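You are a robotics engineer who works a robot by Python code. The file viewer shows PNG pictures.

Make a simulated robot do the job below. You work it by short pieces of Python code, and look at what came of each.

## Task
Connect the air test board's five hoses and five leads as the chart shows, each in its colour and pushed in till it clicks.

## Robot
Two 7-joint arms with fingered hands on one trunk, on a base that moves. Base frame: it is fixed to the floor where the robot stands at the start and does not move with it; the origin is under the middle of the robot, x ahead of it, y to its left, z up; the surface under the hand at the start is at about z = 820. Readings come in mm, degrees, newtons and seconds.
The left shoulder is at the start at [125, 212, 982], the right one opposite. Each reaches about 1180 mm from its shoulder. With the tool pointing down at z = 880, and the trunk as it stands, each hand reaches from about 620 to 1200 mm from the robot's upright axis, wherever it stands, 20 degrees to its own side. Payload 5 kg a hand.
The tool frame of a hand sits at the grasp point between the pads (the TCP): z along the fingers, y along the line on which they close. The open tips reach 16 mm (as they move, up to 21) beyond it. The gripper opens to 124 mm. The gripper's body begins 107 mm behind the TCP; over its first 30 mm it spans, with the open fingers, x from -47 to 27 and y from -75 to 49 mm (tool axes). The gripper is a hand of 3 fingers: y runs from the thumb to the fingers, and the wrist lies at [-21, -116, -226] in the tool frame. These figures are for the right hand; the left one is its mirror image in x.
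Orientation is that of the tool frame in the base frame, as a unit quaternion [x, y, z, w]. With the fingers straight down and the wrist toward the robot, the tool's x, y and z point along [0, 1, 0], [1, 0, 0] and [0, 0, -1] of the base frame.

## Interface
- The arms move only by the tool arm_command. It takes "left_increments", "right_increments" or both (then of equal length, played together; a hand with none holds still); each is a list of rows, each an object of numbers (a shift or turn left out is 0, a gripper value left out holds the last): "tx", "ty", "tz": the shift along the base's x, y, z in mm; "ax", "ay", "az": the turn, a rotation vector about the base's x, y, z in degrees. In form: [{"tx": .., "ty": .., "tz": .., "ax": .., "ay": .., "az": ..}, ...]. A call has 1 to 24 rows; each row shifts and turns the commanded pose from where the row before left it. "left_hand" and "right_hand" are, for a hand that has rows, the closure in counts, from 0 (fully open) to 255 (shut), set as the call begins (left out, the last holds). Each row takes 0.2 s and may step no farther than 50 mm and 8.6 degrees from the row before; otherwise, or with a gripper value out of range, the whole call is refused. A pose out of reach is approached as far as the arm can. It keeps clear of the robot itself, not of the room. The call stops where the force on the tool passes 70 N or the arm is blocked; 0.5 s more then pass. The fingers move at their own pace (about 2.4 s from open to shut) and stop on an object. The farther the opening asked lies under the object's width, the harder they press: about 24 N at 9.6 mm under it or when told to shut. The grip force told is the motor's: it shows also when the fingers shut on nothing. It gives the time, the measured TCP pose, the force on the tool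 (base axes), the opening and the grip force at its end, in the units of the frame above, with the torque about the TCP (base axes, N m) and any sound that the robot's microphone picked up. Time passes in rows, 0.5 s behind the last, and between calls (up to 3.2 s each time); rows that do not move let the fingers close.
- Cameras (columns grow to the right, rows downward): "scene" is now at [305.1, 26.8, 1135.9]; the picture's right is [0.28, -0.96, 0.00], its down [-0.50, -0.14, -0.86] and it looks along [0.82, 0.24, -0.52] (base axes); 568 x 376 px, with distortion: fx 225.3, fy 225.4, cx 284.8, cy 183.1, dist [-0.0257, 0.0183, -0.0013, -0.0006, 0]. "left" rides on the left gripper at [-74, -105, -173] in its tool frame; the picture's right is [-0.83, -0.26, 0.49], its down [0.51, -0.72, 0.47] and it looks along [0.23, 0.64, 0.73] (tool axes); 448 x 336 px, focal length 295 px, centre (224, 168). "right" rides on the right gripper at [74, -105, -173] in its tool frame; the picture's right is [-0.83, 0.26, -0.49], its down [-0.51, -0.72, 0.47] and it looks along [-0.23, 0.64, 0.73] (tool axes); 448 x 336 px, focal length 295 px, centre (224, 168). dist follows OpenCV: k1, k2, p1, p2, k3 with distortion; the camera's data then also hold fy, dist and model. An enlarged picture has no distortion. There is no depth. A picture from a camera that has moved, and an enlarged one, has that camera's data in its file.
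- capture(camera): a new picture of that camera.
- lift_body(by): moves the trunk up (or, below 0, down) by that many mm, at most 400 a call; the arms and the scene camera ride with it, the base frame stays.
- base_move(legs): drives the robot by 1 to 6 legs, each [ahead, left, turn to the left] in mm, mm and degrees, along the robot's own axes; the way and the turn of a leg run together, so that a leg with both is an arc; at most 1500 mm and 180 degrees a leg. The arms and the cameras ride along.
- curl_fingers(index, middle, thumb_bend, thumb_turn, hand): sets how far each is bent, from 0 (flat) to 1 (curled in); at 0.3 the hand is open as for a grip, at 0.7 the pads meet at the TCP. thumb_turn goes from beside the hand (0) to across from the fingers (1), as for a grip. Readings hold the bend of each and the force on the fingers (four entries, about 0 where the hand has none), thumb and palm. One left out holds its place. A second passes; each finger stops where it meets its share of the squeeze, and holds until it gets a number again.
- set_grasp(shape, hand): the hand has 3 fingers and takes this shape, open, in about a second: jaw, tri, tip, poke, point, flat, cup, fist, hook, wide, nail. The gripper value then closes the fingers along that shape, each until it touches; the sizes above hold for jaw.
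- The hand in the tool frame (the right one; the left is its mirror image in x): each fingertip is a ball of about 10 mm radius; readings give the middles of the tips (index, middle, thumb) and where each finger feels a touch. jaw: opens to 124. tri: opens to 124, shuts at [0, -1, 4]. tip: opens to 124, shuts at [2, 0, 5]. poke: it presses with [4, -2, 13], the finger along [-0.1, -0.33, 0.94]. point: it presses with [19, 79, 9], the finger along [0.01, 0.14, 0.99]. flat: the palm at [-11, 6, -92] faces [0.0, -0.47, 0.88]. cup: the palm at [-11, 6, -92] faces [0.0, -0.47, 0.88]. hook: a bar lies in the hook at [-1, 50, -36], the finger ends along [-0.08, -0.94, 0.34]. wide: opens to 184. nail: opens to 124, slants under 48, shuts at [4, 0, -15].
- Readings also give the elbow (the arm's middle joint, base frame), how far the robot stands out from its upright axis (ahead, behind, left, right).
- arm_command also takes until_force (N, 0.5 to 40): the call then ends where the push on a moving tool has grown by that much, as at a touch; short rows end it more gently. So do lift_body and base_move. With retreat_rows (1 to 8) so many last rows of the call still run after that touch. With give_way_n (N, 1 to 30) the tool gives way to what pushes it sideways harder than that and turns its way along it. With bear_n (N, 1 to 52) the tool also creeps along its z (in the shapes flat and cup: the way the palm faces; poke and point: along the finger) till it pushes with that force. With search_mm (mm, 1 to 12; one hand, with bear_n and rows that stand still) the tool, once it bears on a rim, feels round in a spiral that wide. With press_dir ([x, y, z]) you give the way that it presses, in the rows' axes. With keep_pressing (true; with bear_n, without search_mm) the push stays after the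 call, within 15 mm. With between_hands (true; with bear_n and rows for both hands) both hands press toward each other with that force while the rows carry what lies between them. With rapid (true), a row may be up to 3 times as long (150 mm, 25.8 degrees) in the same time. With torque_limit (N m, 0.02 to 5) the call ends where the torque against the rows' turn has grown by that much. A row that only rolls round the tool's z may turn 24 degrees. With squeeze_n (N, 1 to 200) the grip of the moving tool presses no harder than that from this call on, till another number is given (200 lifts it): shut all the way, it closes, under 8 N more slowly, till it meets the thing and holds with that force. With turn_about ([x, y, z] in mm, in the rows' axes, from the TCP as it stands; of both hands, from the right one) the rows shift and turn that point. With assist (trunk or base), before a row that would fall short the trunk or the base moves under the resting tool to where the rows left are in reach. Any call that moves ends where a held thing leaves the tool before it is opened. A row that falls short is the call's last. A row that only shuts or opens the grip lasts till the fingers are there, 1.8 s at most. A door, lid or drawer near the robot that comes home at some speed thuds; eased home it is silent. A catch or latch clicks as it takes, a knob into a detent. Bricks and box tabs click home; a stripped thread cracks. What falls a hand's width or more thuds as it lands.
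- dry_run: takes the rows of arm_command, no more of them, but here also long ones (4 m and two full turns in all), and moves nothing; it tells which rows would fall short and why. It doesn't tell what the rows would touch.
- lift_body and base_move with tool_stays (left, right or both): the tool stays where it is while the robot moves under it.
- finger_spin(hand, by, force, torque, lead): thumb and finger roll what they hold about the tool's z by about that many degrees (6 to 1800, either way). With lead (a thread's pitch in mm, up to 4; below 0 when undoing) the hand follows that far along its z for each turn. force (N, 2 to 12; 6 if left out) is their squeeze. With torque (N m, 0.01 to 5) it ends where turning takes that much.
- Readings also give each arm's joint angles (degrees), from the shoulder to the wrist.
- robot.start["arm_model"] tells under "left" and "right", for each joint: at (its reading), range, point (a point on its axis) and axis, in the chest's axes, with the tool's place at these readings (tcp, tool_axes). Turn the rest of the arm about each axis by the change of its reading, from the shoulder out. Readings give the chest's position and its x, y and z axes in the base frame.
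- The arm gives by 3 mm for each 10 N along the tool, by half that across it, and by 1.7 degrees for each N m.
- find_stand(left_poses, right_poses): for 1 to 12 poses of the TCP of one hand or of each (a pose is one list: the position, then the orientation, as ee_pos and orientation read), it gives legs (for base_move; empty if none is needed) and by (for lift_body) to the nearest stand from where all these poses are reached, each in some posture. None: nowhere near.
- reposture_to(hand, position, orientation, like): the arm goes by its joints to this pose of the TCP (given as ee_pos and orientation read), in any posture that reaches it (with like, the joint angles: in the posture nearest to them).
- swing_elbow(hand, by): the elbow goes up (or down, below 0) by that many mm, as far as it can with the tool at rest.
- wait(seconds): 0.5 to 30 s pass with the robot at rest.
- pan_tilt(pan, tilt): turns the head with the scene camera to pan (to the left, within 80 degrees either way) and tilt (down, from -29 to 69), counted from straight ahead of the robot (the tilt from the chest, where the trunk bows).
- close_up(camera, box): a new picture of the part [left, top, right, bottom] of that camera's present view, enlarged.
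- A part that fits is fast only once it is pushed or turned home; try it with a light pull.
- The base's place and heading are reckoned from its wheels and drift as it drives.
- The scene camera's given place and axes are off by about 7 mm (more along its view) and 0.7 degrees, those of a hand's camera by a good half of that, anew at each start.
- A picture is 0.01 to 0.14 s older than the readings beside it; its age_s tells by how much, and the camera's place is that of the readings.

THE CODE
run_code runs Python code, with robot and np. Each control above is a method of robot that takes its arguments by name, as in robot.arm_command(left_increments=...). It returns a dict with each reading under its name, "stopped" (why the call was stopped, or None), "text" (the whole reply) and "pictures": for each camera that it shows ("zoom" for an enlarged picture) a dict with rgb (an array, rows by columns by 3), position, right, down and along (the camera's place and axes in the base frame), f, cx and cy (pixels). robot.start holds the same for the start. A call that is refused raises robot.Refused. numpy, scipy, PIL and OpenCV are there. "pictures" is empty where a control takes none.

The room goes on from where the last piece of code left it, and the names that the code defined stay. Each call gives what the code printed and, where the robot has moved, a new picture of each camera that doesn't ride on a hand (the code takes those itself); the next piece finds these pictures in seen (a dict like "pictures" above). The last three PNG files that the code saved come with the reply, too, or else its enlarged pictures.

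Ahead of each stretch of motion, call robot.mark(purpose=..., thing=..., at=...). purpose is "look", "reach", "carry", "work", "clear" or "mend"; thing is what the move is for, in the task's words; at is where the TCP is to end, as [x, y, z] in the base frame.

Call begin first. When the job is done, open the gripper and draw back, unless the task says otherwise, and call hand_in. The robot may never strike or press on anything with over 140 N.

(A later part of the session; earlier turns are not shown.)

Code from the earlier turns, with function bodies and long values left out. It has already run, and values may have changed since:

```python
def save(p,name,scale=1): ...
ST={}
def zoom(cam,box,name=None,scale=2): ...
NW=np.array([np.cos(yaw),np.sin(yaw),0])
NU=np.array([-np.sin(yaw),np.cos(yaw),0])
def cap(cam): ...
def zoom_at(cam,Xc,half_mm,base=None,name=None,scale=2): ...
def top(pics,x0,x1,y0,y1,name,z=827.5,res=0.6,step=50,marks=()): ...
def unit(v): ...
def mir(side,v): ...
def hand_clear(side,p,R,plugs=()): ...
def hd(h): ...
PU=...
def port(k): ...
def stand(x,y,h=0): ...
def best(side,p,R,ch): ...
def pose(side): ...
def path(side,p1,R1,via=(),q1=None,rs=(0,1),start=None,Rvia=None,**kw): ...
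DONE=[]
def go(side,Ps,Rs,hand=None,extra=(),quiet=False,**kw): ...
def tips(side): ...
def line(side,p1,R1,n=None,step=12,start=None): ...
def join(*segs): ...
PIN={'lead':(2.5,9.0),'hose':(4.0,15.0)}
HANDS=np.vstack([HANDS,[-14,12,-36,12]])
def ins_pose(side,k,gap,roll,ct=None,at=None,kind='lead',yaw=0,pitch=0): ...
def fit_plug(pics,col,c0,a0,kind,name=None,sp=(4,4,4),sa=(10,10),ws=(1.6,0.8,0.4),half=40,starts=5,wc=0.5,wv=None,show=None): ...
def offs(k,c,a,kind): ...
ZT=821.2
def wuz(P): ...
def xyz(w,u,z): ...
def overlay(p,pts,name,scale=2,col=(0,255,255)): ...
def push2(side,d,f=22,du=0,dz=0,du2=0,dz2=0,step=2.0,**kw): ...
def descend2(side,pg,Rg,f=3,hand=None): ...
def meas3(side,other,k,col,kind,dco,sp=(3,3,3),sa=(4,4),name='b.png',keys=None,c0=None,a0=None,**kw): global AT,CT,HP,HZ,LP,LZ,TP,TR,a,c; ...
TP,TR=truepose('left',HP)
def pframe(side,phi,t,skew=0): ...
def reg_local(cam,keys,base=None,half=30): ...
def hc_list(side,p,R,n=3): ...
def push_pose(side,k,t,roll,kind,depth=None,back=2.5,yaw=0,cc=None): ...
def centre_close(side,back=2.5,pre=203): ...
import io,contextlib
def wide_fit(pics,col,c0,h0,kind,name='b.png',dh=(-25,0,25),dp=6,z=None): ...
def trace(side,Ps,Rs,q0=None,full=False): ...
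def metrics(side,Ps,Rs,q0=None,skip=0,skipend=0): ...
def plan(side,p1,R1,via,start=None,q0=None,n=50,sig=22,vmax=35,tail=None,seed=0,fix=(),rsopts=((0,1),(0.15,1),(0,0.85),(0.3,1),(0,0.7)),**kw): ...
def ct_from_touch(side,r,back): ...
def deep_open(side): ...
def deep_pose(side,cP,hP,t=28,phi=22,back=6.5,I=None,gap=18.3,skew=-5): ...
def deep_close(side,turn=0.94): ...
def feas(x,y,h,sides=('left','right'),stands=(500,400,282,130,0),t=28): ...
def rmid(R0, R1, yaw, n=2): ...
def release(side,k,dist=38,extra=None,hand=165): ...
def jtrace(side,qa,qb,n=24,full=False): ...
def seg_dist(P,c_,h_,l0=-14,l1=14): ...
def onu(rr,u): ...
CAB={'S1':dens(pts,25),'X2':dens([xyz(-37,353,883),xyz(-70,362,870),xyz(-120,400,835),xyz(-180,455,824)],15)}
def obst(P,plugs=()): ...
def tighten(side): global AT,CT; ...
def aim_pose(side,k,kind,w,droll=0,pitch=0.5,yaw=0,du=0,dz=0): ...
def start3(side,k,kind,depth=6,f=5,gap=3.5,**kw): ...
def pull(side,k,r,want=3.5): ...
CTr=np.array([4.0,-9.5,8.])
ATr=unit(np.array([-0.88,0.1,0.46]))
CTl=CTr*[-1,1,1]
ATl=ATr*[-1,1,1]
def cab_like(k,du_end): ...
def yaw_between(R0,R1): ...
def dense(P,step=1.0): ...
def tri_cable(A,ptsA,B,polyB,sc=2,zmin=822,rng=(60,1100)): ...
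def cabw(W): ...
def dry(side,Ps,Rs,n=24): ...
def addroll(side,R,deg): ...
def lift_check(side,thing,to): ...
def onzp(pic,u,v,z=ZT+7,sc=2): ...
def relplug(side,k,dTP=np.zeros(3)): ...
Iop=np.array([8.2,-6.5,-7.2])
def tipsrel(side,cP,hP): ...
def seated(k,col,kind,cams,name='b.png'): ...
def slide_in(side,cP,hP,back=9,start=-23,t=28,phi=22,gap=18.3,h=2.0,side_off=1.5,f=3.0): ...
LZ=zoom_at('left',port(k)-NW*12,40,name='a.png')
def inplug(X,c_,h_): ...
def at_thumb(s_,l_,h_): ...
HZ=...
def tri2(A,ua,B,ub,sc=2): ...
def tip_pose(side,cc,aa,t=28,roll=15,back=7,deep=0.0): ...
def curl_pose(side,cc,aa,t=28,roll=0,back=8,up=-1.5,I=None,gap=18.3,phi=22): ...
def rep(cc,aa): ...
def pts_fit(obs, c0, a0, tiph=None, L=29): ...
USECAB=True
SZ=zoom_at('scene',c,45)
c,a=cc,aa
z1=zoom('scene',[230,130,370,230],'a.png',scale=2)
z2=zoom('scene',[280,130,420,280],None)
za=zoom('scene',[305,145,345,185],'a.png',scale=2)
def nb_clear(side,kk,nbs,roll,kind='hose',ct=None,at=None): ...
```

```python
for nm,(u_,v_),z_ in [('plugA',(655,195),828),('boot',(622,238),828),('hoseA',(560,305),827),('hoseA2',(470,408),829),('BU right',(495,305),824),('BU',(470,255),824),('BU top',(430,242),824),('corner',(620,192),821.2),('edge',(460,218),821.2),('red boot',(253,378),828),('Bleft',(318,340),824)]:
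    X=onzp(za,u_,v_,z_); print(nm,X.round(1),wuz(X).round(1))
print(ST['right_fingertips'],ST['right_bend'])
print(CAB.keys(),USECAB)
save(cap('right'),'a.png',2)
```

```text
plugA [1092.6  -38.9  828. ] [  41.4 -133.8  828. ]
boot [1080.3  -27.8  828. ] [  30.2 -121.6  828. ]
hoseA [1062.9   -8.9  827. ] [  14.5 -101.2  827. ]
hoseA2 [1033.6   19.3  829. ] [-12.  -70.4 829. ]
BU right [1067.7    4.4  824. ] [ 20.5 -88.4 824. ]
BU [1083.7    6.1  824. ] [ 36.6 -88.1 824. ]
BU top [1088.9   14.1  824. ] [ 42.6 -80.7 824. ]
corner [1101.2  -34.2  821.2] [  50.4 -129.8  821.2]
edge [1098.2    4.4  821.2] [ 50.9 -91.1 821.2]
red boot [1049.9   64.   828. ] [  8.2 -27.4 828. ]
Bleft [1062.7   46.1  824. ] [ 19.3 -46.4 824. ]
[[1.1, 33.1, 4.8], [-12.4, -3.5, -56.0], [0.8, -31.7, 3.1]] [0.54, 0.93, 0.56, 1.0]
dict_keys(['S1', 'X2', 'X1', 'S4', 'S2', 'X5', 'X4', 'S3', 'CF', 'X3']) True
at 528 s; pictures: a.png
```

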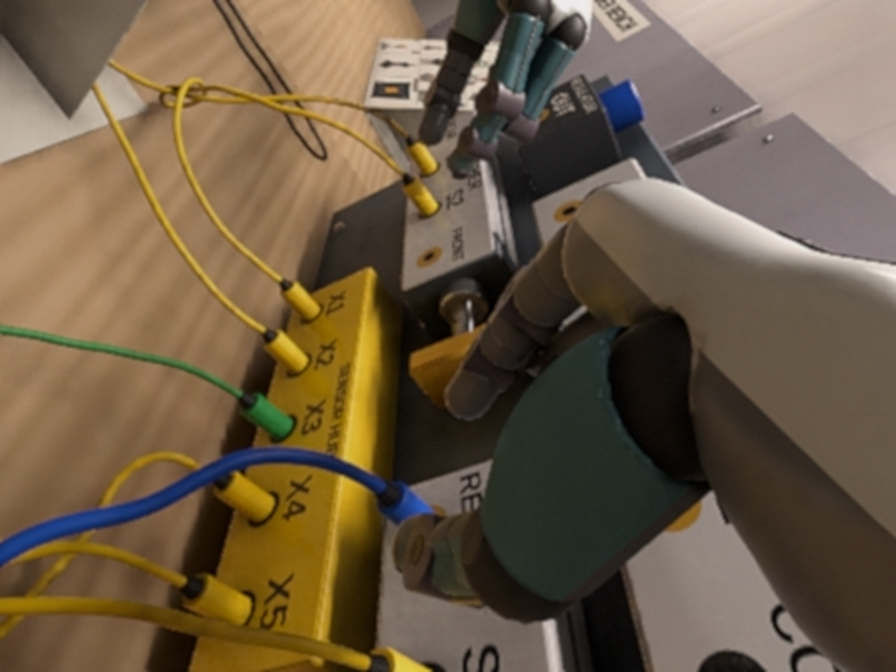

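```python
side='right'
CAB['CR']=cabw([(-40,203,980),(-70,200,972),(-100,185,940),(-125,160,895),(-150,125,860),(-165,90,840),(-160,60,828)])
It=np.array(ST['right_fingertips'][0]); Tt=np.array(ST['right_fingertips'][2])
F0=xyz(33,-102,ZT+11); F1=F0+hd(-135)*100
for h in (5,-10,-25):
    for t in (30,40,50):
        for roll in (-12,-22):
            _,R,_,_=tip_pose(side,F0,hd(h),t=t,roll=roll); p=F0-R@It
            hc=hand_clear(side,p,R,DONE); b=best(side,p,R,stand(296.5,282))
            print(h,t,roll,hc,'thumb',wuz(p+R@Tt).round(),b[:3] if b else None)
```

```text
5 30 -12 {'table': (27, 12), 'board': (11, 13), 'chart': (330, 16), 'plugs': (82, 7), 'cable': (106, 7)} thumb [  32. -165.  847.] (132, 45, array([  88.,   52., -102.,   80.,  110.,  -33.,  -95.]))
5 30 -22 {'table': (24, 12), 'board': (3, 3), 'chart': (295, 16), 'plugs': (72, 5), 'cable': (93, 5)} thumb [  32. -161.  858.] (113, 44, array([  90.,   51., -103.,   84.,   89.,  -36.,  -78.]))
5 40 -12 {'table': (23, 12), 'board': (18, 13), 'chart': (317, 16), 'plugs': (86, 7), 'cable': (105, 7)} thumb [  32. -165.  847.] (155, 60, array([ 69.,  55., -76.,  84.,  94., -33., -97.]))
5 40 -22 {'table': (20, 12), 'board': (18, 13), 'chart': (282, 16), 'plugs': (78, 5), 'cable': (94, 5)} thumb [  32. -162.  858.] (136, 56, array([ 76.,  54., -86.,  88.,  77., -34., -81.]))
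5 50 -12 {'table': (18, 12), 'board': (25, 13), 'chart': (310, 16), 'plugs': (92, 7), 'cable': (108, 7)} thumb [  32. -165.  847.] (178, 57, array([  70.,   58.,  -82.,   87.,  100.,  -20., -108.]))
5 50 -22 {'table': (16, 12), 'board': (25, 13), 'chart': (277, 16), 'plugs': (86, 5), 'cable': (101, 5)} thumb [  32. -162.  858.] (161, 53, array([ 78.,  57., -93.,  91.,  72., -21., -82.]))
-10 30 -12 {'table': (27, 12), 'board': (6, 13), 'chart': (294, 16), 'plugs': (79, 5), 'cable': (99, 6)} thumb [  16. -163.  847.] (132, 53, array([ 83.,  54., -94.,  86.,  82., -32., -60.]))
-10 30 -22 {'table': (24, 12), 'board': (0, 3), 'chart': (267, 16), 'plugs': (66, 5), 'cable': (89, 6)} thumb [  17. -159.  858.] (109, 44, array([  90.,   51., -103.,   87.,   71.,  -37.,  -49.]))
-10 40 -12 {'table': (23, 12), 'board': (14, 13), 'chart': (273, 16), 'plugs': (80, 5), 'cable': (97, 5)} thumb [  16. -163.  847.] (154, 53, array([ 57.,  53., -60.,  91.,  63., -37., -65.]))
-10 40 -22 {'table': (20, 12), 'board': (12, 13), 'chart': (244, 16), 'plugs': (68, 5), 'cable': (86, 5)} thumb [  17. -159.  858.] (132, 52, array([ 65.,  52., -70.,  92.,  53., -43., -56.]))
-10 50 -12 {'table': (18, 12), 'board': (21, 13), 'chart': (260, 16), 'plugs': (84, 5), 'cable': (99, 5)} thumb [  15. -163.  847.] (175, 50, array([ 76.,  58., -92.,  94.,  41., -17., -36.]))
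-10 50 -22 {'table': (16, 12), 'board': (19, 13), 'chart': (231, 16), 'plugs': (73, 5), 'cable': (88, 5)} thumb [  16. -159.  858.] (155, 49, array([ 78.,  56., -94.,  95.,  37., -28., -37.]))
-25 30 -12 {'table': (27, 12), 'board': (2, 13), 'chart': (258, 16), 'plugs': (72, 6), 'cable': (88, 6)} thumb [   1. -156.  847.] (128, 54, array([ 71.,  53., -78.,  90.,  57., -41., -33.]))
-25 30 -22 {'table': (24, 12), 'board': (-4, 3), 'chart': (242, 16), 'plugs': (57, 4), 'cable': (72, 4)} thumb [   3. -153.  858.] (103, 36, array([  95.,   48., -111.,   89.,   59.,  -39.,  -21.]))
-25 40 -12 {'table': (23, 12), 'board': (9, 13), 'chart': (230, 16), 'plugs': (70, 5), 'cable': (88, 4)} thumb [   1. -156.  847.] (148, 49, array([ 62.,  53., -69.,  95.,  41., -40., -30.]))
-25 40 -22 {'table': (20, 12), 'board': (5, 13), 'chart': (212, 16), 'plugs': (57, 3), 'cable': (72, 3)} thumb [   2. -153.  858.] (125, 50, array([ 45.,  40., -39.,  94.,  33., -62., -50.]))
-25 50 -12 {'table': (18, 12), 'board': (15, 13), 'chart': (211, 16), 'plugs': (71, 5), 'cable': (87, 3)} thumb [   0. -156.  847.] (163, 46, array([ 76.,  56., -94.,  98.,  16., -32.,  -3.]))
-25 50 -22 {'table': (16, 12), 'board': (12, 13), 'chart': (190, 16), 'plugs': (57, 3), 'cable': (71, 0)} thumb [   2. -153.  858.] (143, 46, array([ 79.,  53., -95.,  98.,  24., -42., -13.]))
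at 528 s; pictures: none, as the robot has not moved
```

```python
_,Rs_,_,_=tip_pose(side,F0,hd(0),t=42,roll=-17); ps_=F0-Rs_@It
ph=ps_+[0,0,22]-NW*3
s=plan(side,ph,Rs_,[xyz(-75,100,1045),xyz(-60,-60,1040),xyz(-20,-140,930)],n=60,vmax=40)
```

```text
rs (0, 1) via [array([ -87.,  100., 1042.]), array([ -56.,  -72., 1023.]), array([ -76., -123.,  932.])]
n 13 {'table': (43, 12, 'r13'), 'board': (18, 5, 'r13'), 'plugs': (33, 11, 'r0'), 'cable': (47, 12, 'r8'), 'margin': (27, 3, 'r10'), 'self': (57, 0, 'r7')} dq 6 q [  99.   54. -120.   91.   83.  -15.  -68.]
at 528 s; pictures: none, as the robot has not moved
```

```python
THING='blue hose'
robot.mark(purpose='reach',thing='blue hose: free plug at the panel corner',at=list(ps_.round()))
r=go(side,*s)
P=cap('right'); overlay(P,[F0*[1,1,0]+[0,0,ZT],xyz(41.4,-133.8,828),xyz(30.2,-121.6,828),xyz(36.6,-88.1,824),xyz(50.4,-129.8,ZT)],'a.png')
z=zoom_at('right',xyz(30,-110,828),60); save(z,'b.png',2)
print([wuz(t).round(1) for t in tips(side)])
```

```text
t 530.9 stop:  []
 p [1076.2, -39.5, 869.0] F [1.0, -0.8, -0.1] M [-0.01, 0.0, -0.01] open 44.4 grip 0.1
 q [98.3, 54.0, -118.4, 90.4, 84.2, -16.1, -70.1] el [625.5, -299.6, 1315.7] tips [[1.0, 31.2, 6.2], [-12.4, -3.5, -56.0], [0.0, -31.7, 3.1]] ff [0.0, 0.1, 0.0, 0.0, 0.1, 0.1] touch None
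[array([  30.8, -105. ,  854.7]), array([  -2.1, -119. ,  917.7]), array([  24.4, -163.9,  876.2])]
at 531 s; pictures: scene, a.png, b.png
```

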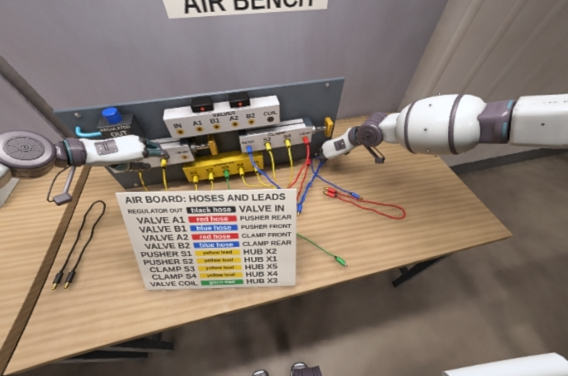

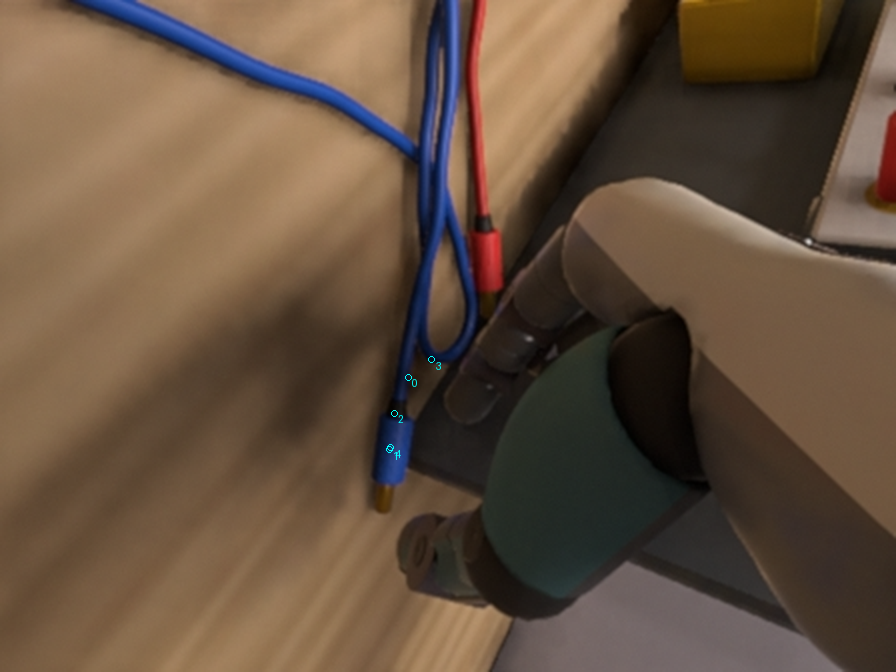

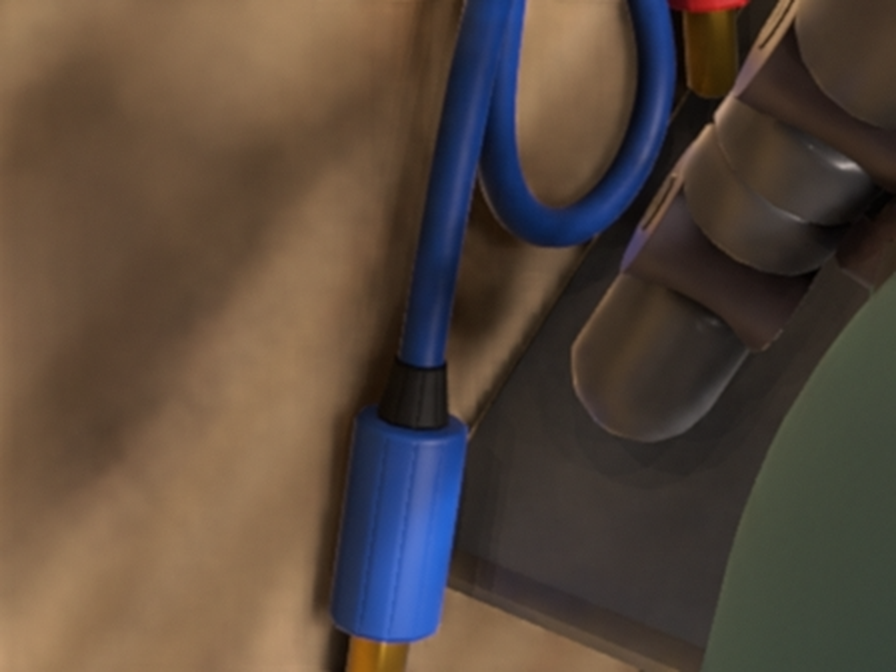

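```python
p,R=pose(side); T0=np.array(tips(side)[0])
d0=xyz(33,-102.5,ZT+11.8)-T0
pa=p+d0; pb=pa+hd(-135)*100
robot.mark(purpose='work',thing='blue hose: draw its free plug clear of the panel',at=list(pb.round()))
s=join(line(side,pa+[0,0,5],R,2),line(side,pa,R,2,start=(pa+[0,0,5],R)),line(side,pa+hd(-135)*10,R,2,start=(pa,R)),line(side,pb,R,7,start=(pa+hd(-135)*10,R)))
trace(side,*s)
r=go(side,*s)
print([wuz(t).round(1) for t in tips(side)])
P=cap('right'); save(P,'a.png',2)
z2=zoom('scene',[280,130,420,280],None)
top([z2],800,1150,-250,200,'b.png',res=0.5)
```

```text
n 13 {'table': (22, 12, 'r4'), 'board': (17, 5, 'r0'), 'margin': (26, 3, 'r11')} dq 1 q [  97.   63. -121.   96.   87.  -13.  -78.]
t 534.0 stop:  []
 p [1006.1, -105.7, 846.6] F [-0.1, 0.8, 0.4] M [-0.01, -0.02, 0.01] open 43.7 grip 0.1
 q [95.1, 63.9, -117.7, 96.1, 86.1, -14.1, -78.6] el [555.3, -346.4, 1303.1] tips [[1.0, 31.2, 6.2], [-12.4, -3.5, -56.0], [0.0, -31.7, 3.1]] ff [0.0, 0.1, 0.0, 0.0, 0.0, 0.0] touch None
[array([ -45. , -164.5,  832.4]), array([ -78. , -178.8,  895.3]), array([ -51.4, -223.5,  853.7])]
at 534 s; pictures: scene, a.png, b.png
```

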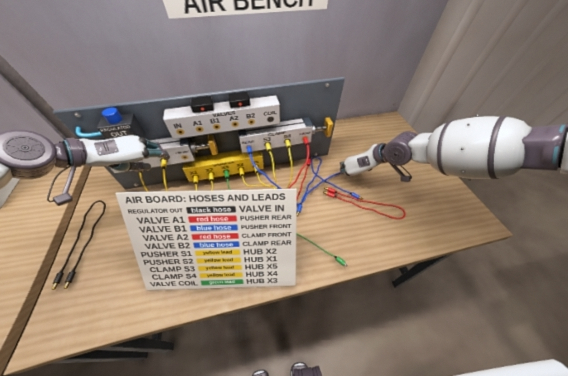

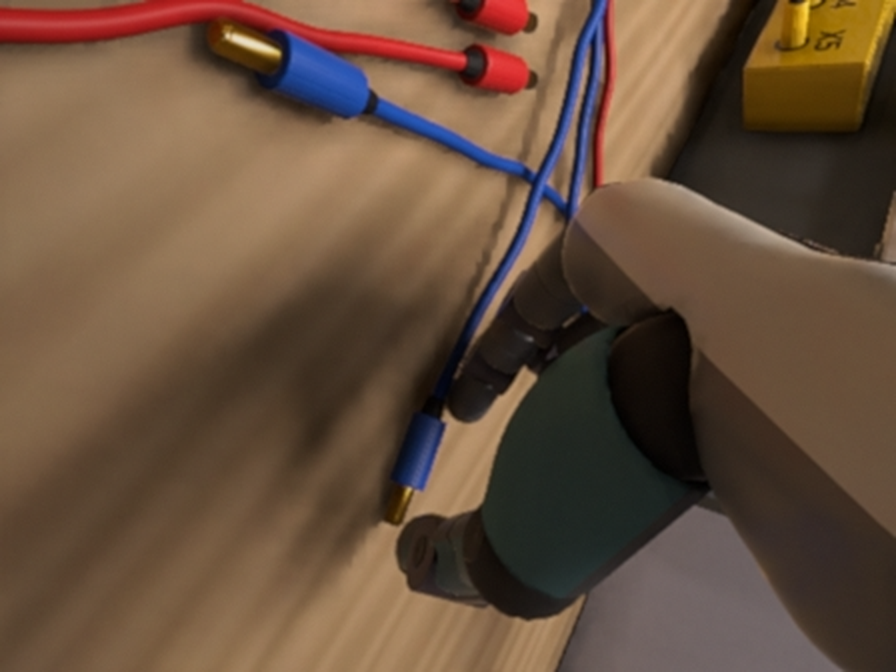

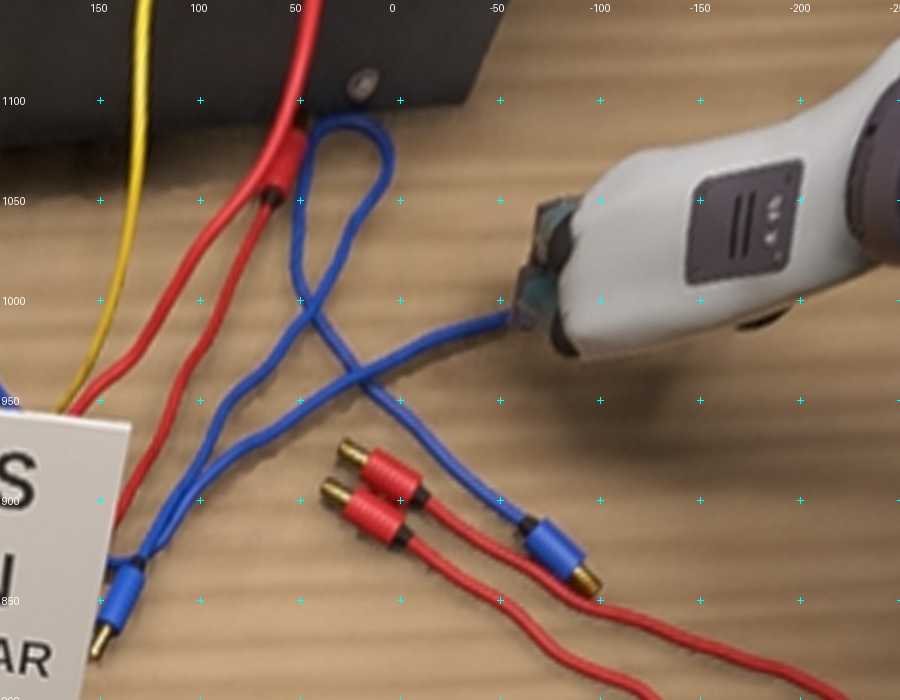

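```python
X=onzp(P,418,452,828); X2=onzp(P,396,515,828); print(X,np.degrees(np.arctan2(*(X2-X)[[1,0]])))
cP,hP=wide_fit([zoom_at(side,X,45,P)],'blue',X,np.degrees(np.arctan2(*(X2-X)[[1,0]])),'hose',dh=(0,),dp=3)
feas(cP[0],cP[1],hP,sides=('right',),stands=(282,))
pg,Rg,ct,at=deep_pose(side,cP,hP,I=Iop,back=8); print(hand_clear(side,pg,Rg,DONE))
s=path(side,pg+[0,0,22],Rg,via=[pose(side)[0]+[3,0,22]],vmax=30); trace(side,*s)
```

```text
[1011.55 -105.83  828.  ] -62.489302165327736
plug [1011.55 -105.41  828.29] heading -64.3 score 0.81
(np.float64(1011.5457339221291), np.float64(-105.41462864155332), np.float64(-64.27154129758516)) right board (9, 7) chart (232, 14) 282:102/44
{'table': (4, 12), 'board': (8, 7), 'chart': (232, 14), 'plugs': (75, 14), 'cable': (57, 14)}
n 12 {'table': (21, 12, 'r0'), 'board': (8, 7, 'r11'), 'margin': (29, 3, 'r0'), 'self': (59, 0, 'r4')} dq 18 q [ 82.  50. -93.  90.  43. -64.  21.]
at 535 s; pictures: b.png
```

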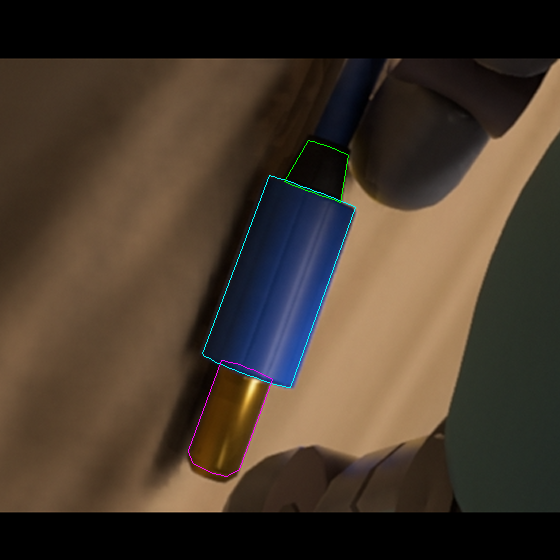

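```python
p,R=pose(side); p1=p+hd(-160)*25
cP2=cP+hd(-160)*24; hP2=hP-4
pg,Rg,ct,at=deep_pose(side,cP2,hP2,I=Iop,back=8); print(hand_clear(side,pg,Rg,DONE))
s=join(line(side,p1,R,3),line(side,p1+[0,0,10]+hd(20)*2,R,1,start=(p1,R)),path(side,pg+[0,0,24],Rg,via=[p1+[2,0,26]],vmax=30,start=(p1+[0,0,10]+hd(20)*2,R))); trace(side,*s)
robot.mark(purpose='reach',thing='blue hose: free plug',at=list(pg.round()))
r=go(side,*s)
deep_open(side)
cP,hP=wide_fit([zoom_at(side,cP2,45,cap(side))],'blue',cP2,hP2,'hose',dh=(0,),dp=5)
```

```text
{'table': (4, 12), 'board': (29, 8), 'chart': (225, 14), 'plugs': (86, 16), 'cable': (62, 14)}
n 16 {'table': (21, 12, 'r0'), 'board': (29, 8, 'r16'), 'margin': (28, 3, 'r2')} dq 18 q [ 81.  52. -93.  93.  42. -67.  25.]
t 538.4 stop:  []
 p [1012.7, -109.0, 851.2] F [0.0, 0.5, -0.1] M [-0.01, -0.01, 0.02] open 43.6 grip 0.0
 q [82.4, 52.2, -93.8, 92.5, 42.4, -67.0, 25.2] el [620.8, -289.4, 1236.4] tips [[1.0, 31.2, 6.2], [-12.4, -3.5, -56.0], [0.0, -31.7, 3.1]] ff [0.0, 0.0, 0.0, 0.0, 0.0, 0.1] touch None
539.6 [0.76, 0.93, 0.55, 0.94] [[7.5, -5.6, -5.9], [-12.4, -3.5, -56.0], [13.4, -45.3, 3.8]]
plug [ 993.44 -110.2   828.15] heading -79.1 score 0.48
at 540 s; pictures: scene, b.png
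```

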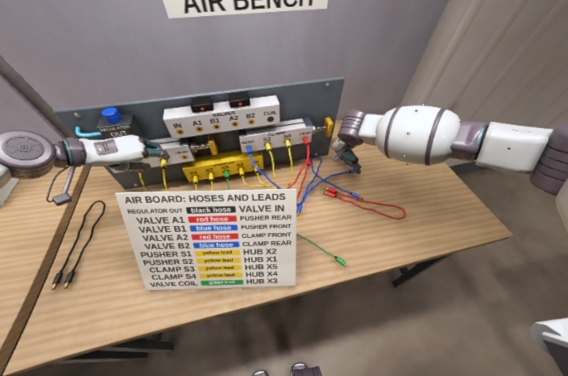

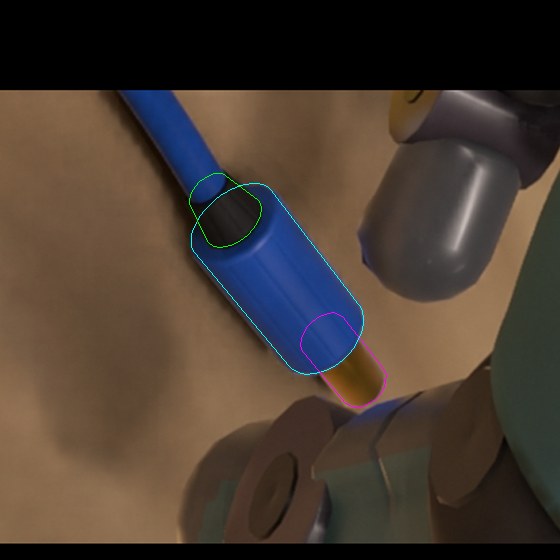

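```python
pg,Rg,ct,at=deep_pose(side,cP,hP+2,back=8.5); print(hand_clear(side,pg,Rg,DONE))
s0=line(side,pg,Rg); Q=trace(side,*s0)
k='B2'
pi_,Ri=ins_pose(side,k,12,15,ct=CTr,at=unit(ATr),kind='hose')
st=(pg+[0,0,32],Rg)
s=plan(side,pi_,Ri,[xyz(-90,-150,950),xyz(-100,-20,1075),xyz(-90,130,1095)],start=st,q0=Q[-1],n=60,vmax=42)
```

```text
{'table': (5, 12), 'board': (18, 8), 'chart': (232, 14), 'plugs': (57, 14), 'cable': (41, 14)}
n 2 {'table': (5, 12, 'r2'), 'board': (18, 8, 'r2'), 'plugs': (57, 14, 'r2'), 'cable': (41, 14, 'r2'), 'margin': (44, 6, 'r2')} dq 3 q [ 81.  49. -93.  88.  42. -70.  32.]
rs (0, 1) via [array([-145., -140.,  916.]), array([ -97.,  -23., 1037.]), array([ -85.,  138., 1105.])]
n 14 {'table': (37, 12, 'r0'), 'board': (18, 8, 'r0'), 'plugs': (42, 12, 'r6'), 'cable': (48, 12, 'r6'), 'margin': (21, 4, 'r8'), 'self': (55, 0, 'r14')} dq 13 q [ 92.  49. -87. 110.  89. -27. -38.]
at 540 s; pictures: none, as the robot has not moved
```

```python
r=descend2(side,pg,Rg)
print(tipsrel(side,cP,hP))
save(zoom_at(side,cP,45),'a.png',1)
```

```text
t 542.3 stop: stopped in row 11 (right hand): the force on the tool changed by as much as was asked; the commanded pose now lies on the row's line, as far along as the tool g []
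 p [1015.0, -105.8, 826.7] F [-1.0, 1.0, 3.0] M [-0.01, 0.01, 0.0] open 27.3 grip 1.2
 q [80.2, 49.1, -92.5, 88.2, 41.6, -70.3, 32.2] el [633.6, -269.5, 1221.9] tips [[7.2, -5.3, -5.8], [-12.4, -3.5, -56.0], [13.4, -45.3, 3.8]] ff [2.8, 0.1, 0.0, 0.0, 0.1, 0.0] touch [[11.1, 0.9, 0.5], None, None]
 tips z 8.6 11.1 vs plan [-0.3  0.8 -1.3]
[array([-9.6, 18.1,  8.6]), array([-13. , -23.3,  11.1])]
at 542 s; pictures: scene, a.png
```

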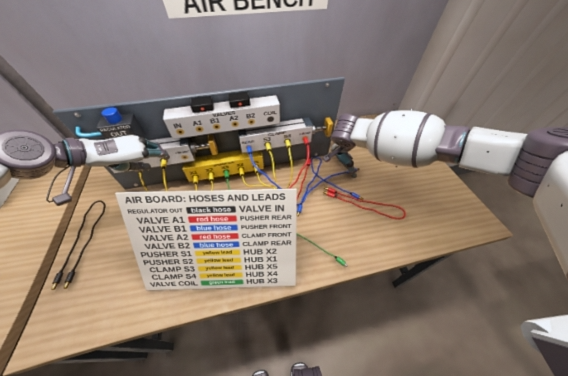

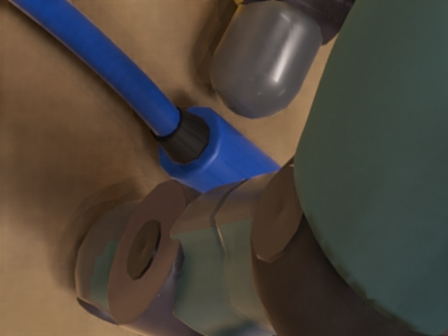

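```python
r=deep_close(side)
print(tipsrel(side,cP,hP))
if r['right_opening']>10:
    r=lift_check(side,'blue hose to VALVE B2',pi_)
    AT=at.copy()
    if r.get('right_touch') and r['right_opening']>10:
        CT,AT=ct_from_touch(side,r,8.5); print(CT,AT)
p,R=pose(side); save(zoom_at(side,p+R@CT,45),'a.png',1)
```

```text
t 543.3 stop:  []
 p [1015.0, -106.6, 826.9] F [0.5, -1.0, 3.5] M [-0.02, 0.16, 0.04] open 15.6 grip 12.9
 q [80.2, 49.1, -92.5, 88.2, 41.7, -70.4, 32.1] el [635.0, -269.6, 1222.0] tips [[8.4, -7.3, -8.6], [-12.4, -3.5, -56.0], [7.9, -34.1, 5.1]] ff [11.0, 0.0, 0.0, 0.0, 14.5, 0.0] touch [[7.7, -12.3, -0.6], None, [10.4, -28.6, 5.6]]
[0.77, 0.93, 0.69, 0.97] [11.24  9.26]
[array([-11.4,  16.9,  11.2]), array([ -6.1, -12.7,   9.3])]
t 544.6 stop:  []
 p [1014.4, -106.8, 859.3] F [-0.6, 0.3, -0.2] M [0.06, -0.02, -0.03] open 15.7 grip 12.5
 q [81.7, 50.5, -91.2, 90.7, 42.8, -72.8, 31.2] el [631.1, -277.2, 1228.8] tips [[8.4, -7.3, -8.6], [-12.4, -3.5, -56.0], [10.9, -34.0, 5.8]] ff [12.4, 0.1, 0.0, 0.1, 12.1, 0.1] touch [[11.1, -11.9, -0.1], None, [10.6, -26.0, 2.6]]
[  3.31 -17.66   4.96] [-0.89  0.15  0.44]
at 545 s; pictures: scene, a.png
```

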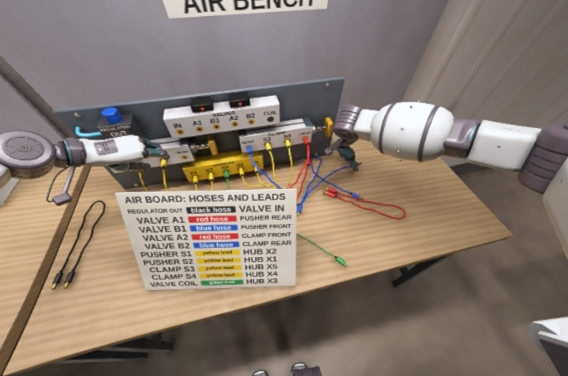

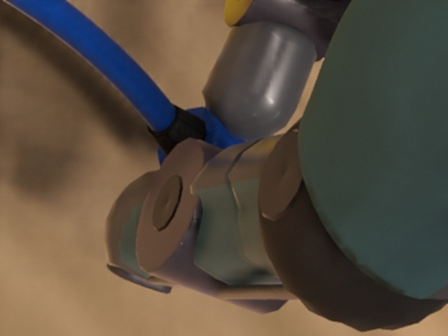

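```python
r=tighten(side)
ok=r['right_opening']>11 and r['right_grip_force']>12
if ok:
    CT,AT=ct_from_touch(side,r,8.5); print(CT,AT)
    pi_,Ri=ins_pose(side,k,13,15,kind='hose'); print(hc_list(side,*ins_pose(side,k,-15,15,kind='hose')))
    s=plan(side,pi_,Ri,[xyz(-135,-145,925),xyz(-110,-23,1040),xyz(-90,138,1105)],n=20,vmax=42,sig=12)
    m=metrics(side,*s); print(m)
    if m['cl']>10 and m['m']>10:
        robot.mark(purpose='carry',thing='blue hose to VALVE B2',at=list(pi_.round()))
        r=go(side,*s)
        dcL=reg_local('left',['COIL','B2','A2','B1','PF'])
        meas3(side,'left',k,'blue','hose',dcL)
```

```text
t 545.5 stop:  []
 p [1014.1, -106.4, 859.5] F [0.5, 0.0, -0.4] M [0.0, 0.0, -0.01] open 13.6 grip 20.1
 q [81.7, 50.5, -91.2, 90.8, 42.8, -72.8, 31.2] el [631.1, -277.2, 1228.8] tips [[7.8, -1.7, -6.5], [-12.4, -3.5, -56.0], [10.2, -27.0, 5.8]] ff [20.3, 0.1, 0.0, 0.1, 20.0, 0.1] touch [[8.9, -5.8, -0.5], None, [8.9, -18.8, 4.2]]
[  1.38 -11.17   5.64] [-0.89  0.13  0.45]
[(13, 1.9), (17, 5.8), (12, 15.2)]
rs (0, 1) via [array([-135., -145.,  925.]), array([-110.,  -23., 1040.]), array([ -90.,  138., 1105.])]
n 14 {'table': (37, 12, 'r0'), 'board': (19, 8, 'r0'), 'plugs': (46, 12, 'r6'), 'cable': (54, 12, 'r6'), 'margin': (20, 4, 'r8'), 'self': (56, 0, 'r14')} dq 13 q [ 90.  49. -86. 110.  87. -28. -34.]
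{'defc': 0.0, 'cl': 19.081148791529948, 'clend': 27.74311358663698, 'm': 20.908398797251223, 'mend': 33.78428214651839, 'dq': 13.02183761034992, 'q': array([ 90.13,  48.74, -85.6 , 110.22,  86.99, -28.02, -34.39]), 'err': np.float64(0.4837463866532515), 'n': 14}
t 548.8 stop:  []
 p [981.6, 278.4, 1089.2] F [0.2, 0.5, -0.3] M [0.01, 0.0, 0.02] open 13.5 grip 19.9
 q [90.1, 48.6, -86.0, 109.9, 87.4, -27.7, -34.9] el [656.4, -267.0, 1283.8] tips [[7.8, -1.7, -6.5], [-12.4, -3.5, -56.0], [10.9, -26.6, 5.4]] ff [20.5, 0.0, 0.1, 0.0, 20.0, 0.0] touch [[9.3, -5.7, -0.5], None, [10.5, -18.3, 4.4]]
reg left ['B2', 'COIL', 'A2', 'B2', 'COIL', 'B1', 'A2', 'B2', 'B1', 'A2', 'PF'] [ 1.    0.47 -1.55 -0.04  0.06 -0.06] rms 0.38
reg right ['OUT', 'IN', 'A1', 'A1', 'PF'] [-0.24 -0.29  0.75 -0.05 -0.03  0.04] rms 0.25
true-read [ 0.12  0.61 -0.51]
fit shift [-2.55 -0.92  1.42 -6.22 -1.83] score 0.37 2nd [ 0.    0.01  0.01  0.01 -0.02]
tip-port: w -14.02 u -2.88 z -2.34 axis yaw -6.1 pitch -1.7
CT [  2.85 -11.92   3.06] AT [-0.9   0.02  0.45]
at 550 s; pictures: scene, b.png
```

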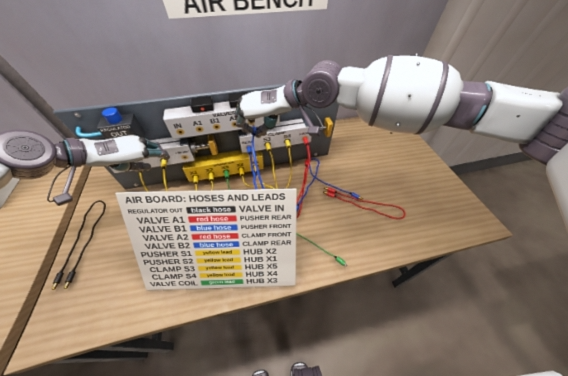

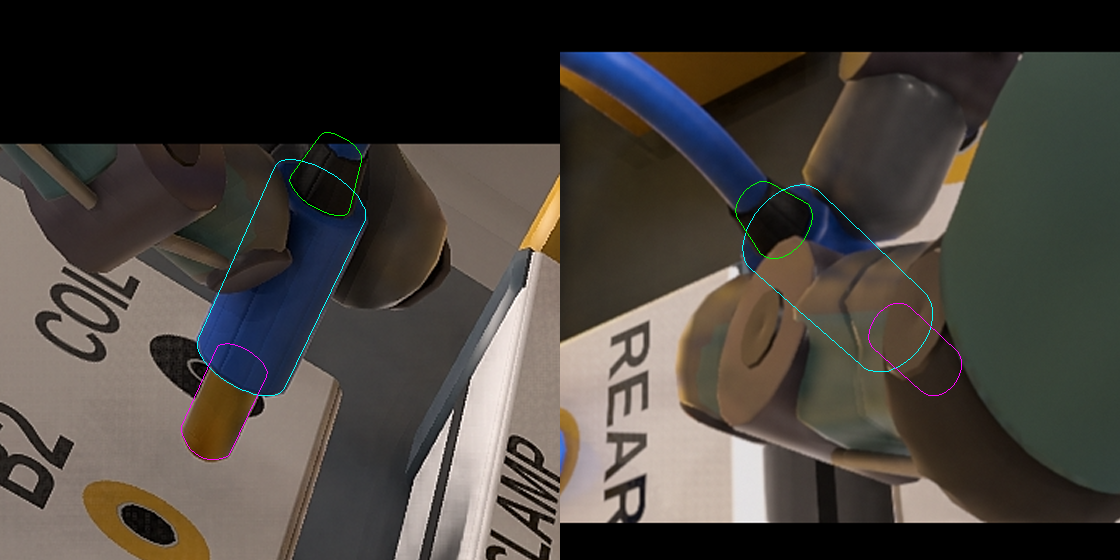

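```python
def meas4(side,other,k,col,kind,dco,skeys,name='b.png'):
    global c,a,CT,AT,SZ
    with contextlib.redirect_stdout(io.StringIO()):
        meas3(side,other,k,col,kind,dco); dS=reg_local('scene',skeys)
    offs(k,c,a,kind)
    SZ=zoom_at('scene',c,45); SZ['dc']=dS
    c,a=fit_plug([LZ,HZ,SZ],col,c,a,kind,name,sp=(3,3,3),sa=(5,4)); offs(k,c,a,kind); CT,AT=TR.T@(c-TP),TR.T@a; print('CT',CT,'AT',AT)
meas4(side,'left',k,'blue','hose',dcL,['B1','A1','IN','PF'])
for dr in (0,5): print(hc_list(side,*aim_pose(side,k,'hose',15,yaw=0,pitch=0.8,droll=dr)))
```

```text
tip-port: w -13.98 u -2.94 z -2.35 axis yaw -6.0 pitch -1.8
fit shift [-0.01 -0.03 -0.07 -0.34  0.14] score 0.34 2nd [-0.01 -0.    0.02  0.05 -0.03]
tip-port: w -14.01 u -3.14 z -2.35 axis yaw -6.3 pitch -1.7
CT [  2.86 -11.9    3.18] AT [-0.9   0.02  0.44]
[(13, 4.4), (17, 6.3), (11, 16.6)]
[(13, 5.9), (17, 6.3), (11, 16.6)]
at 550 s; pictures: b.png
```

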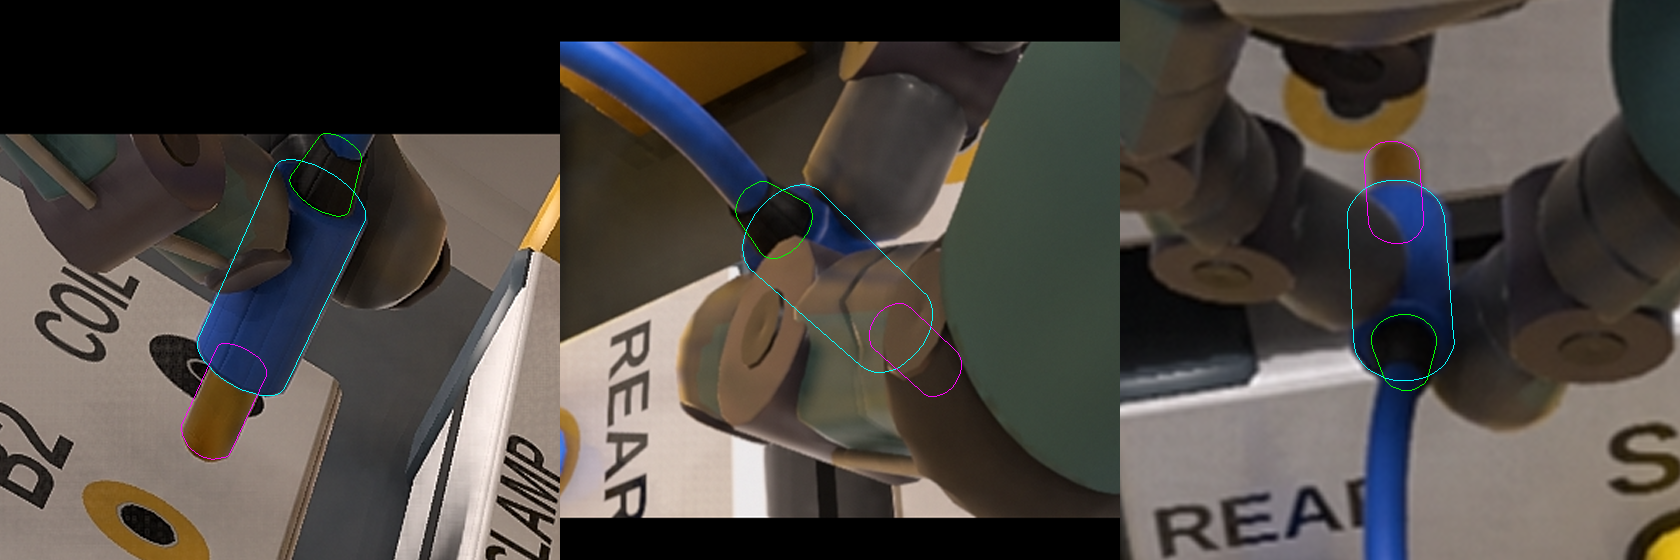

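```python
r=start3(side,k,'hose',depth=9,f=5,gap=3.5,yaw=0.5,pitch=1.2,droll=3)
meas3(side,'left',k,'blue','hose',dcL)
```

```text
t 552.6 stop: stopped in row 9 (right hand): the force on the tool changed by as much as was asked; the commanded pose now lies on the row's line, as far along as the tool go []
 p [1000.2, 279.1, 1091.5] F [1.2, -0.5, -0.5] M [-0.02, -0.02, 0.03] open 13.5 grip 20.3
 q [85.6, 47.5, -80.4, 104.4, 106.6, -29.3, -60.3] el [657.2, -258.2, 1256.7] tips [[7.8, -1.7, -6.5], [-12.4, -3.5, -56.0], [10.9, -26.6, 5.4]] ff [20.6, 0.1, 0.0, 0.0, 19.8, 0.0] touch [[10.0, -5.4, -1.0], None, [10.0, -18.6, 3.8]]
 F [ 1.15 -0.61 -0.5 ]
reg right ['OUT', 'IN', 'A1', 'IN', 'A1', 'B1', 'A1', 'B1', 'PF'] [ 0.17 -2.36  0.41  0.02 -0.07 -0.03] rms 0.46
true-read [-1.6   1.67  0.9 ]
fit shift [ 1.85 -0.91 -1.74 -0.7  -0.63] score 0.31 2nd [ 0.02 -0.05 -0.01 -0.09 -0.06]
tip-port: w 6.62 u -0.36 z 0.09 axis yaw -0.2 pitch 0.5
CT [  1.75 -13.37   5.16] AT [-0.89  0.    0.45]
at 553 s; pictures: scene, b.png
```

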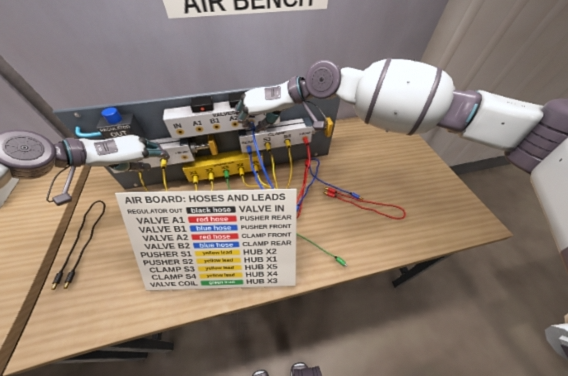

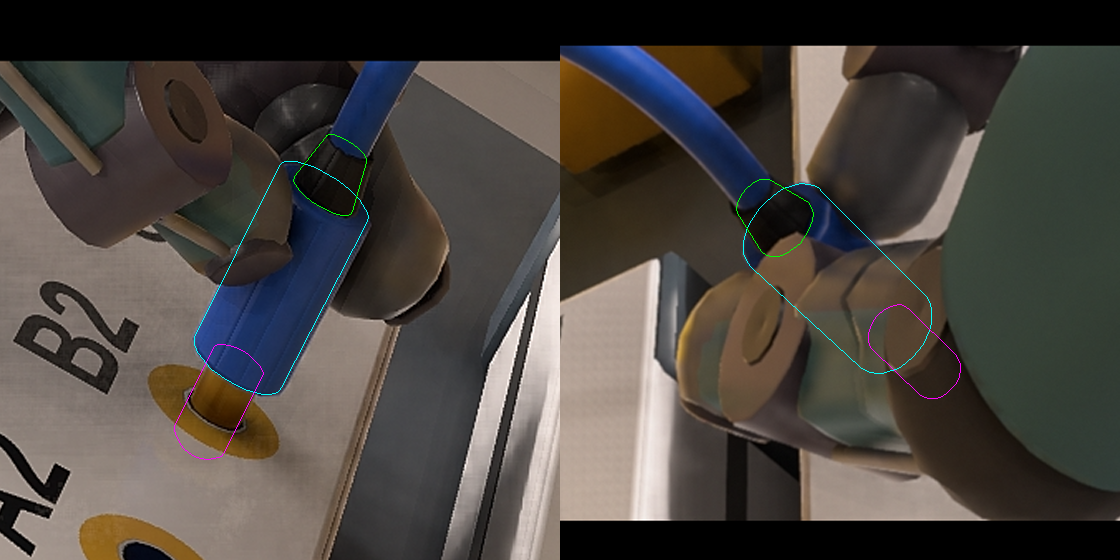

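```python
r=push2(side,21.5,f=28,du=-0.4,du2=-1,step=2.8)
snap='snap' in r['text']
seated(k,'blue','hose',[('left',dcL)])
if snap:
    r=pull(side,k,r,want=3.5); seated(k,'blue','hose',[('left',dcL)],'c.png')
```

```text
stop None ['heard: snap'] F(wuz) [-15.67  -1.18  -0.1 ] M [-0.05, 0.16, -0.01] open 14.2 grip 21.4 p [1013.7, 280.2, 1092.6] tips [8.7, 0.4, -6.1] [15.6, -25.8, 5.0] ff [21.7, 0.0, 0.0, 0.0, 20.4, 0.0]
fit shift [ 1.67  0.18 -0.78 -0.83 -0.35] score 0.39 2nd [-0.02  0.06 -0.02  0.02 -0.02]
B2 tip-port: w 16.17 u -0.24 z -0.96 axis yaw -0.8 pitch -0.3
stop None [] F(wuz) [ 2.16 -0.5   1.2 ] M [0.02, -0.04, 0.06] open 13.6 grip 21.1 p [1011.9, 279.5, 1092.3] tips [7.9, 0.7, -5.3] [15.2, -24.9, 4.9] ff [22.8, 0.0, 0.1, 0.0, 19.5, 0.0]
fit shift [ 0.53  0.08 -0.32 -0.48  0.85] score 0.41 2nd [-0.03  0.04 -0.01 -0.15 -0.03]
B2 tip-port: w 15.03 u -0.16 z 0.11 axis yaw -0.5 pitch 0.8
at 556 s; pictures: scene, b.png, c.png
```

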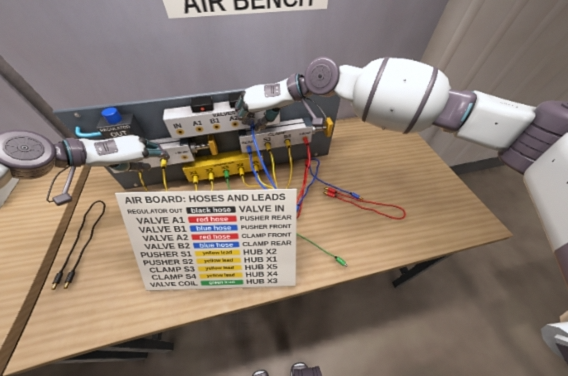

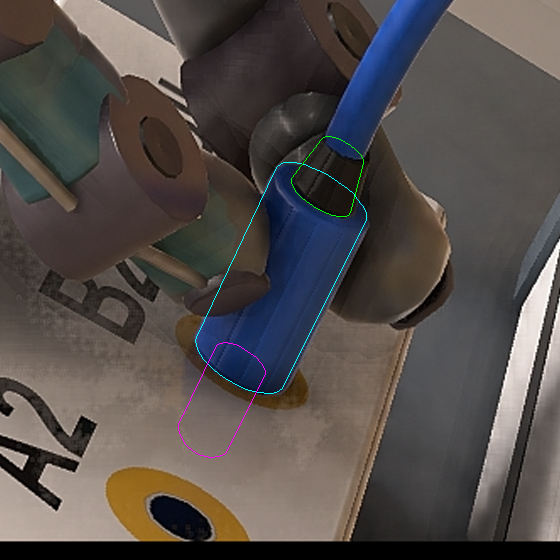

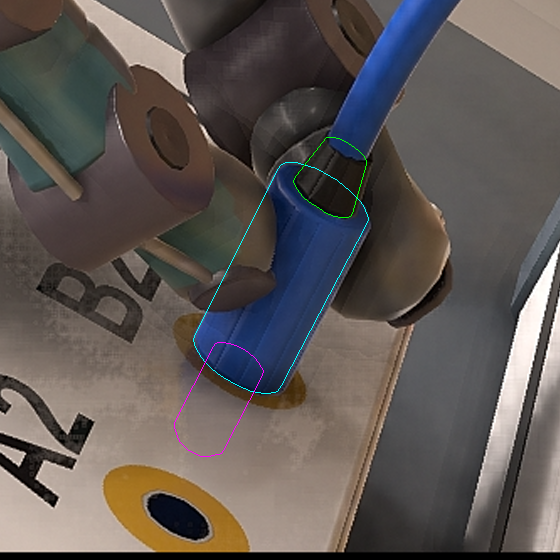

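```python
DONE.append('B2')
r=release(side,k,dist=34,hand=170)
seated('B2','blue','hose',[('left',dcL)])
z1=zoom('scene',[230,120,370,225],'a.png',scale=2)
zc=zoom('left',[230,0,448,150],'c.png',scale=2)
```

```text
t 557.5 stop:  []
 p [990.2, 260.7, 1118.2] F [-0.4, -0.9, -0.1] M [-0.01, -0.02, 0.02] open 43.1 grip 0.0
 q [86.8, 50.1, -79.2, 106.8, 107.5, -31.0, -59.4] el [647.5, -274.8, 1267.1] tips [[2.1, 30.1, 4.8], [-12.4, -3.5, -56.0], [2.0, -33.0, 4.8]] ff [0.1, 0.0, 0.0, 0.0, 0.1, 0.1] touch None
fit shift [ 0.3   0.13 -0.9  -0.02  1.72] score 0.57 2nd [-0.03  0.04 -0.   -0.09 -0.06]
B2 tip-port: w 14.79 u 0.12 z -0.02 axis yaw -0.0 pitch 1.7
at 557 s; pictures: scene, b.png, a.png, c.png
```

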